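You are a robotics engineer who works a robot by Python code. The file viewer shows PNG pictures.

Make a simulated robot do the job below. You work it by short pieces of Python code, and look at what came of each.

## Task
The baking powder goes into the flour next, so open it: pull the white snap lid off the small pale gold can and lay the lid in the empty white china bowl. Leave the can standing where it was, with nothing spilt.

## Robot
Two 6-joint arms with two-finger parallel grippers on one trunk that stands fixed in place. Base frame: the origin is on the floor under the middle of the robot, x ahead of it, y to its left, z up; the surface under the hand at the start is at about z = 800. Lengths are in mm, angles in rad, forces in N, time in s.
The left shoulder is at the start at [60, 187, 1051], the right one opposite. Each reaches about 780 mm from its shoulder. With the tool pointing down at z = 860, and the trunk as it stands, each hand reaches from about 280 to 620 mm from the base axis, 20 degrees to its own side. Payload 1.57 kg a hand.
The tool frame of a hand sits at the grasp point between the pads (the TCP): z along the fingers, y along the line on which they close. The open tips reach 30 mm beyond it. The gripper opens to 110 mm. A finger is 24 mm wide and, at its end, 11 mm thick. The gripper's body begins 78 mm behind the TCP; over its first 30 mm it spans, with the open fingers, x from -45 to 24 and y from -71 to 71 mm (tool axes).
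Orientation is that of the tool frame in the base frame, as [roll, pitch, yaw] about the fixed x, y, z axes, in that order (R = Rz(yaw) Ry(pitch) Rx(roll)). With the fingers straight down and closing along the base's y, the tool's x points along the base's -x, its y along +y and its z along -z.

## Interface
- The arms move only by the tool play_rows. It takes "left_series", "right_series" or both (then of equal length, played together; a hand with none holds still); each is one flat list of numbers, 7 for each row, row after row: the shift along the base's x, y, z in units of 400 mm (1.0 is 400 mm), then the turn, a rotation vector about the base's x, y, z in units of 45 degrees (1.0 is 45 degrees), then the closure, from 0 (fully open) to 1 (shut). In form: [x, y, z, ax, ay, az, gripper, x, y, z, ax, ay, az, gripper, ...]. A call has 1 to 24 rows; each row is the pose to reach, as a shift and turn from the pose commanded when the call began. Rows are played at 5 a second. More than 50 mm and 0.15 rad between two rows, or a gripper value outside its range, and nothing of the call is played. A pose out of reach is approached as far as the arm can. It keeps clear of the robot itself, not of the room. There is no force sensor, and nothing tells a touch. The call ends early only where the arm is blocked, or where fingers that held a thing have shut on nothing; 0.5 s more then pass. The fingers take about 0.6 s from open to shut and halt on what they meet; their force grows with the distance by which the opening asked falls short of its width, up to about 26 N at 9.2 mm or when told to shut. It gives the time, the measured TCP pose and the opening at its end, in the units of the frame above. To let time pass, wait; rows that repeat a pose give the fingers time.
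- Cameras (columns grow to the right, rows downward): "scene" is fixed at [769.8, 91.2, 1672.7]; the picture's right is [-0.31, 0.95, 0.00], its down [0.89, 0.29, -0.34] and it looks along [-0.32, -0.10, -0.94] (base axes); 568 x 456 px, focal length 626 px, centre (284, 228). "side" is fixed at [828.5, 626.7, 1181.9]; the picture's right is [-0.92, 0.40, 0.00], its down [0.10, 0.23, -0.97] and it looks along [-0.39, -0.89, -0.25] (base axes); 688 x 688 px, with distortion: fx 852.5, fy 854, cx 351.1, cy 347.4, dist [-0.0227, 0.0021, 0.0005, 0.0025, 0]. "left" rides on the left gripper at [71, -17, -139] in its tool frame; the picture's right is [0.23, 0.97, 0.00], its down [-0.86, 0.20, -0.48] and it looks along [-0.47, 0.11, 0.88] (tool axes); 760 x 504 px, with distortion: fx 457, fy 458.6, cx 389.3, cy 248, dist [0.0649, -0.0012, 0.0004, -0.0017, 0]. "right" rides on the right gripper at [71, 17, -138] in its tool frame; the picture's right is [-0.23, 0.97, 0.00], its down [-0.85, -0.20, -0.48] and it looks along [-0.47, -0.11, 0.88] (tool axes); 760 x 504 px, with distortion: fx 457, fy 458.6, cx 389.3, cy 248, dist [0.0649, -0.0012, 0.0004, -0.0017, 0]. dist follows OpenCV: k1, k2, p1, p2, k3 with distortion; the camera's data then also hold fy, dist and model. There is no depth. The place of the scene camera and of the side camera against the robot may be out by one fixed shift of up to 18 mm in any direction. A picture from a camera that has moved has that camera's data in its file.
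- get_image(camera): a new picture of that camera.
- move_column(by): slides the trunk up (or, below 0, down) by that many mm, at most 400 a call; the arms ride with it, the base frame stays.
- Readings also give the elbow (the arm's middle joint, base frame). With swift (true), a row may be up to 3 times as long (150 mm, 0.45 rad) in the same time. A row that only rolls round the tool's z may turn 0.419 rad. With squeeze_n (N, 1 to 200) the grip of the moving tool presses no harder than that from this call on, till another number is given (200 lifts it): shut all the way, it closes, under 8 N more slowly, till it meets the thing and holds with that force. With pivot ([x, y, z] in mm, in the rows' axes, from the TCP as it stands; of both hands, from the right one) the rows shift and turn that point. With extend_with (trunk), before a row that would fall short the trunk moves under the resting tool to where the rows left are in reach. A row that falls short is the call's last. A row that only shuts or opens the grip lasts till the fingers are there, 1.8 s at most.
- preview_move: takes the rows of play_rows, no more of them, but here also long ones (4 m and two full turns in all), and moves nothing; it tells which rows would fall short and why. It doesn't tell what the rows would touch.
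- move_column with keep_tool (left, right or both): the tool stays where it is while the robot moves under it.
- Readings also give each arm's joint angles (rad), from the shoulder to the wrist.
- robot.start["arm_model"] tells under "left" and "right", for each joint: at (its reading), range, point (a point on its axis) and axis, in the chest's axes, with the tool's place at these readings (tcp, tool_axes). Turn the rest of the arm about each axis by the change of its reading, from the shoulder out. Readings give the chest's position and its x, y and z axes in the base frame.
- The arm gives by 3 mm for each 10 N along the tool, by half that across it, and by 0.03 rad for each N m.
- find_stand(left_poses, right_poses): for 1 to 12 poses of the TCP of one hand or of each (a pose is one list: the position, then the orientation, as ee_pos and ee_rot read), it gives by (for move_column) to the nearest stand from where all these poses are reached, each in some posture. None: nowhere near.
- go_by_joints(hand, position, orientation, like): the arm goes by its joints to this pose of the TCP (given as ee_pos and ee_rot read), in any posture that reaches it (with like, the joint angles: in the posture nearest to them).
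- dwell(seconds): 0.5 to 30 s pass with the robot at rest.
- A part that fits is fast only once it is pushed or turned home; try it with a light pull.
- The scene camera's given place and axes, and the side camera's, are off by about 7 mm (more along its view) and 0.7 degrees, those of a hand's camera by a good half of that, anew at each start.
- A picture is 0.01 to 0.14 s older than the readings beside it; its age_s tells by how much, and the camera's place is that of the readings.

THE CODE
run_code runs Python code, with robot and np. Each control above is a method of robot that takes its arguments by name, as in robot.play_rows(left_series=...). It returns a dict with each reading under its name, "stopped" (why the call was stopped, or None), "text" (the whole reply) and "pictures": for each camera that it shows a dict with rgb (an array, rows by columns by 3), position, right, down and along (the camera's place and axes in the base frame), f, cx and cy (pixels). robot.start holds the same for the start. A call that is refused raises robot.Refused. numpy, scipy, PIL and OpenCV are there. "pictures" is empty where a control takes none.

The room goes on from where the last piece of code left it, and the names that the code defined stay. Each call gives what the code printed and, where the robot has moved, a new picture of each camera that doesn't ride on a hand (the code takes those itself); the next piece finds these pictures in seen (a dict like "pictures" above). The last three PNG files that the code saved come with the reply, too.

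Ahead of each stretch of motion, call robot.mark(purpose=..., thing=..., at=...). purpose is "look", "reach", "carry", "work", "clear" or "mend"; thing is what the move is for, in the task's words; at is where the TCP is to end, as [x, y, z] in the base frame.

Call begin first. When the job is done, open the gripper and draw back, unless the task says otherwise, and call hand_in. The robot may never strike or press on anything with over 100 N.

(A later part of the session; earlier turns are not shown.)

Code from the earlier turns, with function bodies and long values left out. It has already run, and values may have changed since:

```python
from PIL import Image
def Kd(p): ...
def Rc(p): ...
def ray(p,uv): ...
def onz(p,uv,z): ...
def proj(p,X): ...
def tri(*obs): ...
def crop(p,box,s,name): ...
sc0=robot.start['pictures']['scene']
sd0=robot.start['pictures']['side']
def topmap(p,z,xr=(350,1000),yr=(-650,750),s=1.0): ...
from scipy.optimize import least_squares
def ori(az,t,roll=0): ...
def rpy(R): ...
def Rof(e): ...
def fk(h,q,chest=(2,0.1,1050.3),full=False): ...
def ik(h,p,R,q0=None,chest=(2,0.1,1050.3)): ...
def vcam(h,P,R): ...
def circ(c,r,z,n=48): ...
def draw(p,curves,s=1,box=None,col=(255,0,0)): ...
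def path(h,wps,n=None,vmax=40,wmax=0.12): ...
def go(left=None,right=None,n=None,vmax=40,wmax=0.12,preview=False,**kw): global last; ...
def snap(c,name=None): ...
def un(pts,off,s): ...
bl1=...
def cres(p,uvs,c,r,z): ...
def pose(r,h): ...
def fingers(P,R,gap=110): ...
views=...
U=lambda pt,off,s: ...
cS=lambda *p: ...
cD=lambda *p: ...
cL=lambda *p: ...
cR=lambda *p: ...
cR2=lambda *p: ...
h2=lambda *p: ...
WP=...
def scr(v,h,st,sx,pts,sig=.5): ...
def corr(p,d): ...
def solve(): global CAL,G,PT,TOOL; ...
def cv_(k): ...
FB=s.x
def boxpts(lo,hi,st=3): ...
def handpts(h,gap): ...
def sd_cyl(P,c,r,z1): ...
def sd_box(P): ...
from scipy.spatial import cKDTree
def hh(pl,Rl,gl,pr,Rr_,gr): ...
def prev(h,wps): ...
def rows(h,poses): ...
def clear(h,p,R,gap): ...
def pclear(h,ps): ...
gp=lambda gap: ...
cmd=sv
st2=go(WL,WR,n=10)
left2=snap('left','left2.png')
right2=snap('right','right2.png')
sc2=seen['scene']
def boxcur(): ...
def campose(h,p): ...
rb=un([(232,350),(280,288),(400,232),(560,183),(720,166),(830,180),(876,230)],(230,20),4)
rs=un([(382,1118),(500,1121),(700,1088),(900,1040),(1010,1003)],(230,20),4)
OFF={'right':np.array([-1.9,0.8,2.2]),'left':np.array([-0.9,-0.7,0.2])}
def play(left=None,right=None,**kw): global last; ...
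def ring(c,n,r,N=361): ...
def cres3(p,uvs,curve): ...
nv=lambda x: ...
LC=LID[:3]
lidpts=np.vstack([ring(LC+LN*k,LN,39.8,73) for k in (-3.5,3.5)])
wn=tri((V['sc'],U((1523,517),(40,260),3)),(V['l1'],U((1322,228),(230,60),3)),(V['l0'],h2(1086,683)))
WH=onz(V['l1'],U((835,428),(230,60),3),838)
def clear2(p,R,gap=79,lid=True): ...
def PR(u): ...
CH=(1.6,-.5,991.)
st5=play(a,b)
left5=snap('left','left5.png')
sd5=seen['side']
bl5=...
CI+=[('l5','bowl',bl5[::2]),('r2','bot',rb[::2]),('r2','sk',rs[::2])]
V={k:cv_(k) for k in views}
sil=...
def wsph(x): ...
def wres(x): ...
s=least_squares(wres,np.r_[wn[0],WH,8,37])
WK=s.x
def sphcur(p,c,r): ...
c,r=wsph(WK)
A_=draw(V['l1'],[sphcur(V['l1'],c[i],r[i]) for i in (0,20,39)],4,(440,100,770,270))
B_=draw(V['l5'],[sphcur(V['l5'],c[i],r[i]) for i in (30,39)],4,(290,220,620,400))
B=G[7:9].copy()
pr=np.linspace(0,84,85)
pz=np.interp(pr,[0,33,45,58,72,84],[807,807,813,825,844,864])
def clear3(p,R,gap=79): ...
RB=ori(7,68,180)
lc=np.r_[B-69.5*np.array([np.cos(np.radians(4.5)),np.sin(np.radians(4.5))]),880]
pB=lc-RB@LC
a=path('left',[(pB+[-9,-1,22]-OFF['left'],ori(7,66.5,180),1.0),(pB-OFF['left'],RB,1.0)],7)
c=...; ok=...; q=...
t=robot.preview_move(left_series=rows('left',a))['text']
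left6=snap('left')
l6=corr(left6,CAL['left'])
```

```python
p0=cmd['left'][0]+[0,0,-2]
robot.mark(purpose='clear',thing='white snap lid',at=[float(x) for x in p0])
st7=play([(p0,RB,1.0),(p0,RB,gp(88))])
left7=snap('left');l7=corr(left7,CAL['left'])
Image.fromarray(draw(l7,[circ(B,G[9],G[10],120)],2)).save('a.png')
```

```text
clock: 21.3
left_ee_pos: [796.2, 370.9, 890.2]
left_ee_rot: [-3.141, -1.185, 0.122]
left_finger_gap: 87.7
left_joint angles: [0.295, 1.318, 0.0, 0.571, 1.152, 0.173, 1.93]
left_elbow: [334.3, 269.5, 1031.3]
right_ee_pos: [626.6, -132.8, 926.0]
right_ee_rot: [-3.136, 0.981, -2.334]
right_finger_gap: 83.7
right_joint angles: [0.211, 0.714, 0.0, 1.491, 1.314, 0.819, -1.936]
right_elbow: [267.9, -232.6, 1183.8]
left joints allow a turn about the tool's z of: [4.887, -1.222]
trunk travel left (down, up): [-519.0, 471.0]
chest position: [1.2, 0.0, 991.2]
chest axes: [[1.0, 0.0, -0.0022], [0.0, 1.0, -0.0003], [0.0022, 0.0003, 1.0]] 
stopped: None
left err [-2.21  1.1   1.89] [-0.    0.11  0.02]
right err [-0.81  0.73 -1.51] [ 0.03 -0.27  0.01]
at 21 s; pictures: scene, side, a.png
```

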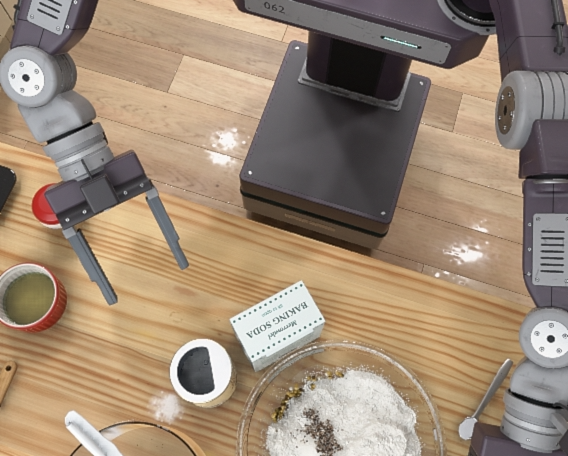

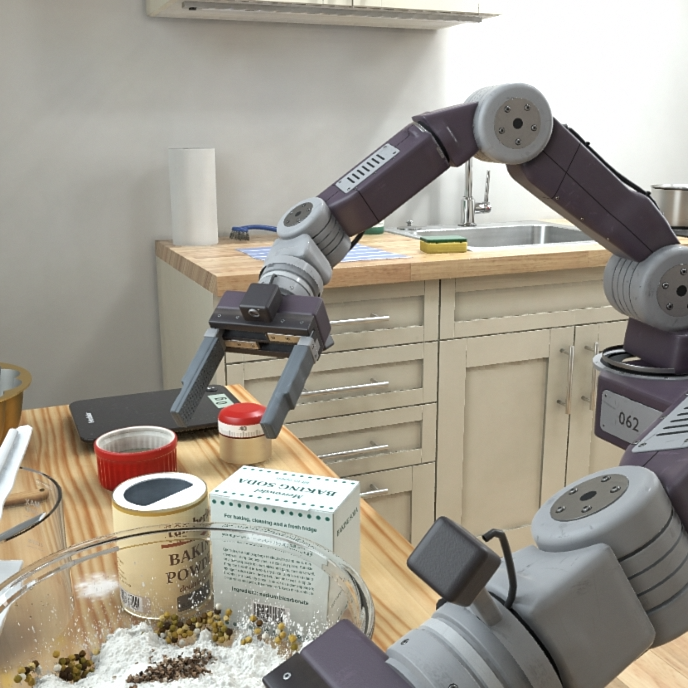

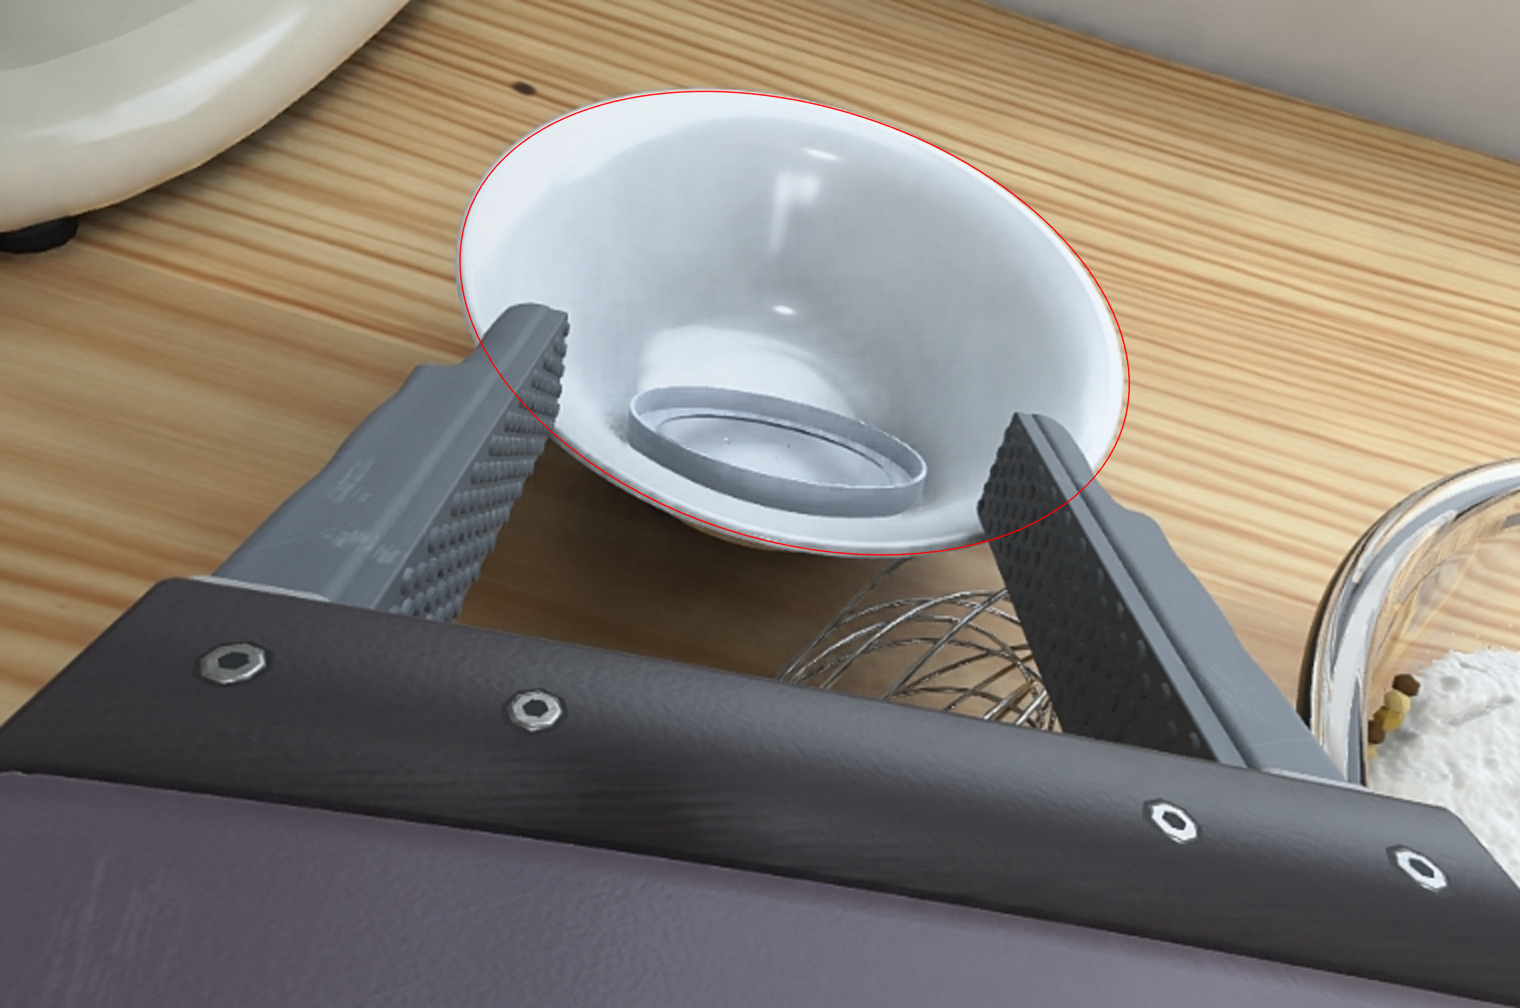

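```python
p0=cmd['left'][0].copy()
a=path('left',[(p0+[-25,-2,32],ori(6,63,180),gp(90)),(np.array([675,350,1005.]),ori(4,47,180),0.0)],7)
q=st7['left_joint angles'];ok=True
for p,R,g in a:
    q,e=ik('left',p,R,q,CH);c=clear3(p,R,110*(1-g));print(p,q,round(e,1),c);ok&=min(c[k] for k in ('flour','whisk','bowl'))>5
t=robot.preview_move(left_series=rows('left',a))['text'];print(t)
assert ok and t.startswith('every row')
robot.mark(purpose='clear',thing='white snap lid in the white china bowl',at=[675,350,1005])
st8=play(a)
left8=snap('left');l8=corr(left8,CAL['left'])
Image.fromarray(draw(l8,[circ(B,G[9],G[10],120)],2)).save('a.png')
scF=snap('scene');sdF=snap('side')
Image.fromarray(np.vstack([draw(sc0,[],2,(0,170,568,456)),draw(scF,[],2,(0,170,568,456))])).save('b.png')
Image.fromarray(np.hstack([draw(sd0,[],2,(0,380,400,688)),draw(sdF,[],2,(0,380,400,688))])).save('c.png')
```

```text
[787.88 368.96 902.42] [0.3  1.26 0.   0.63 1.   0.2  2.07] 0.0 {'flour': 23.0, 'whisk': 15.5, 'bowl': 15.9, 'lid_bowl': 5.1, 'lid_whisk': 13.8}
[772.42 367.55 921.15] [0.31 1.14 0.   0.76 0.88 0.24 2.18] 0.0 {'flour': 27.9, 'whisk': 30.8, 'bowl': 39.2, 'lid_bowl': 5.6, 'lid_whisk': 21.3}
[752.7  365.15 941.71] [0.31 1.02 0.   0.87 0.7  0.29 2.35] 0.0 {'flour': 33.9, 'whisk': 53.3, 'bowl': 67.4, 'lid_bowl': 30.8, 'lid_whisk': 35.0}
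[730.85 361.66 962.42] [0.32 0.91 0.   0.95 0.55 0.37 2.49] 0.0 {'flour': 42.1, 'whisk': 79.1, 'bowl': 97.1, 'lid_bowl': 60.9, 'lid_whisk': 53.2}
[708.85 357.46 980.96] [0.33 0.82 0.   1.01 0.44 0.46 2.58] 0.0 {'flour': 56.1, 'whisk': 104.6, 'bowl': 125.3, 'lid_bowl': 90.7, 'lid_whisk': 73.1}
[689.22 353.26 995.55] [0.33 0.75 0.   1.05 0.38 0.54 2.64] 0.0 {'flour': 69.1, 'whisk': 126.6, 'bowl': 149.3, 'lid_bowl': 116.5, 'lid_whisk': 90.5}
[ 675.  350. 1005.] [0.33 0.7  0.   1.07 0.34 0.6  2.67] 0.0 {'flour': 78.1, 'whisk': 137.3, 'bowl': 166.1, 'lid_bowl': 134.6, 'lid_whisk': 103.2}
every row is in reach
clock: 24.0
left_ee_pos: [673.4, 349.0, 1006.4]
left_ee_rot: [3.14, -0.82, 0.067]
left_finger_gap: 110.1
left_joint angles: [0.333, 0.681, 0.0, 1.093, 0.351, 0.593, 2.665]
left_elbow: [256.5, 255.5, 1191.7]
right_ee_pos: [626.7, -132.9, 925.8]
right_ee_rot: [-3.138, 0.981, -2.334]
right_finger_gap: 83.7
right_joint angles: [0.211, 0.716, 0.0, 1.489, 1.312, 0.819, -1.934]
right_elbow: [267.9, -232.6, 1183.8]
left joints allow a turn about the tool's z of: [5.585, -0.349]
trunk travel left (down, up): [-519.0, 471.0]
chest position: [1.1, 0.0, 991.2]
chest axes: [[1.0, 0.0, -0.0021], [0.0, 1.0, -0.0003], [0.0021, 0.0003, 1.0]] 
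stopped: None
left err [-2.1 -1.2  1.7] [-0.06  0.01 -0.23]
right err [-0.71  0.63 -1.71] [ 0.07 -0.23  0.1 ]
at 24 s; pictures: scene, side, a.png, b.png, c.png
```

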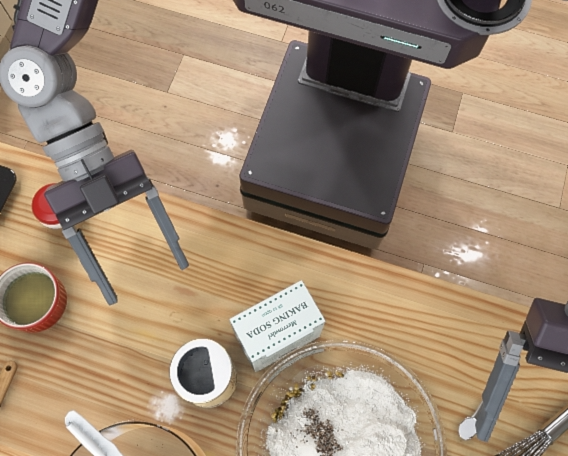

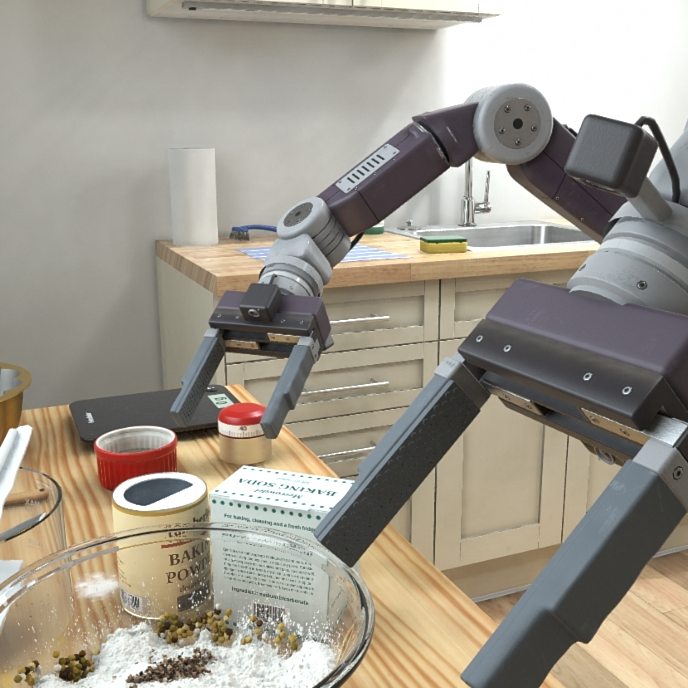

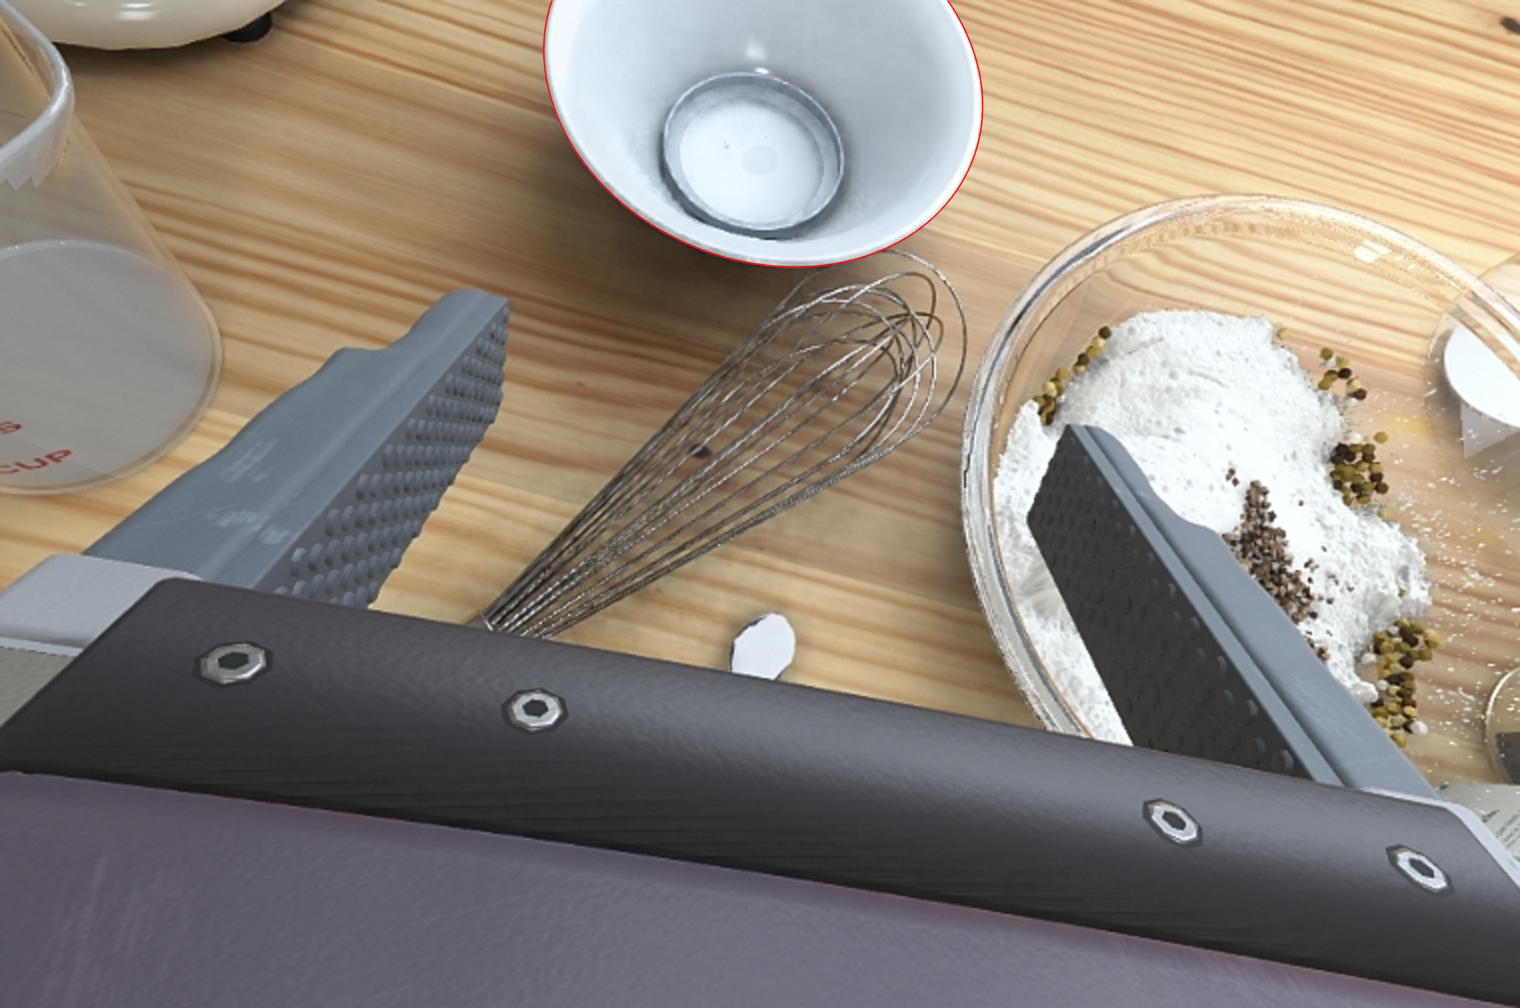

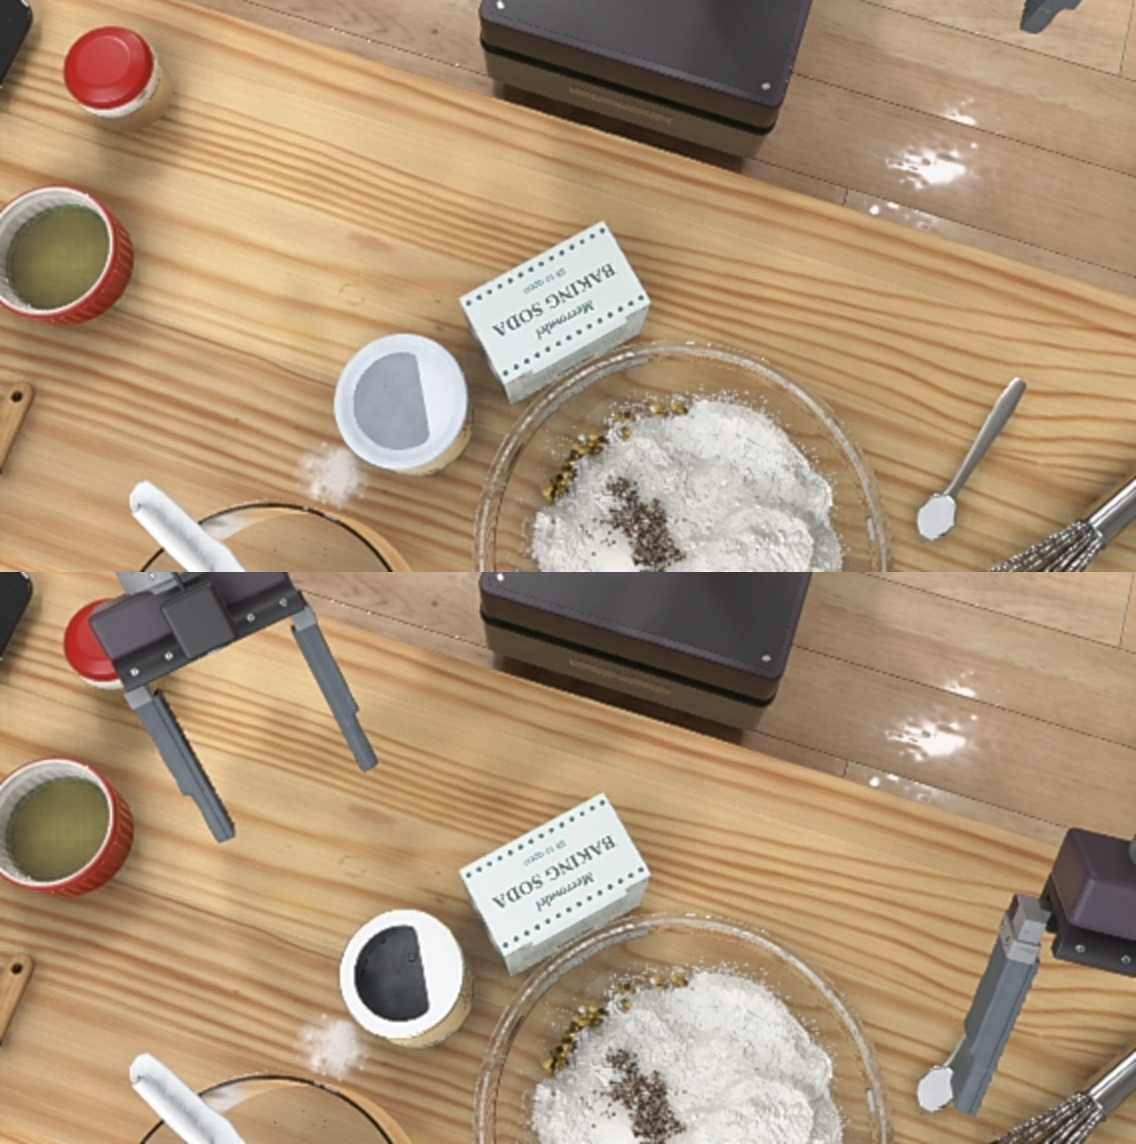

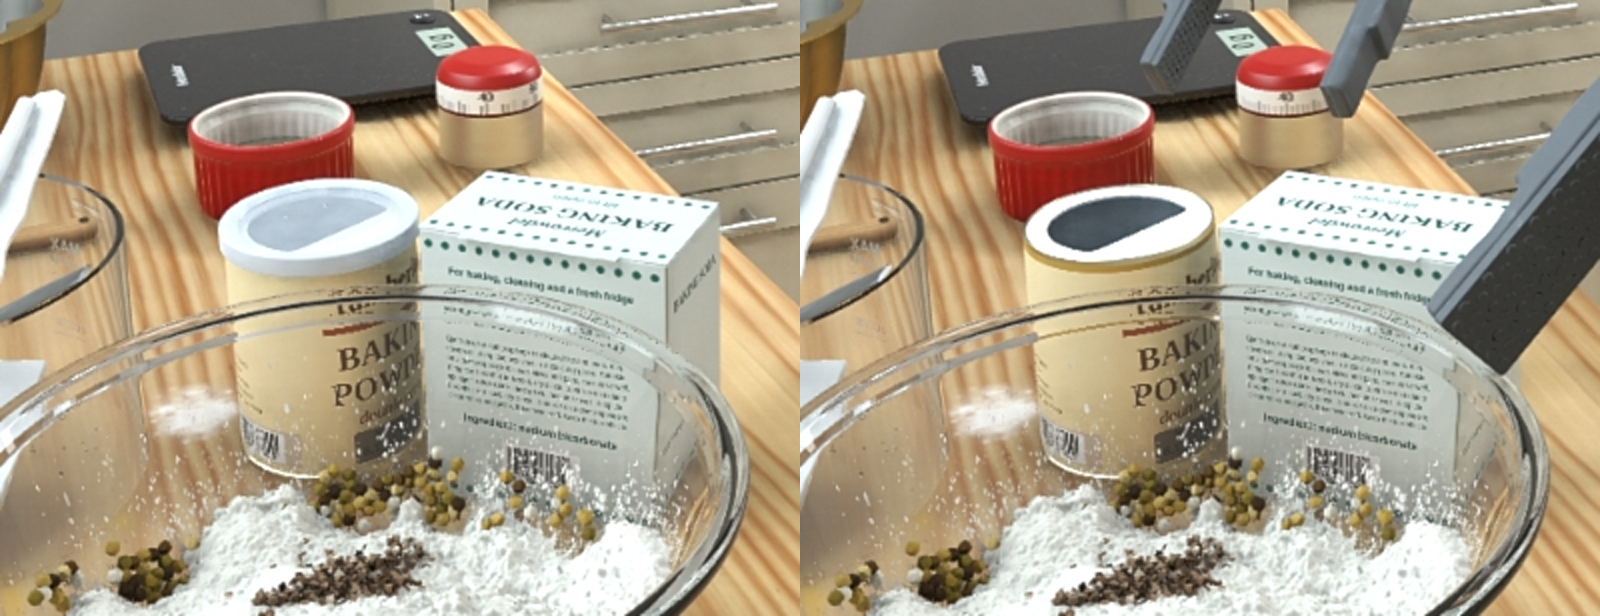

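Request:
hand_in()

```text
Handed in.
```

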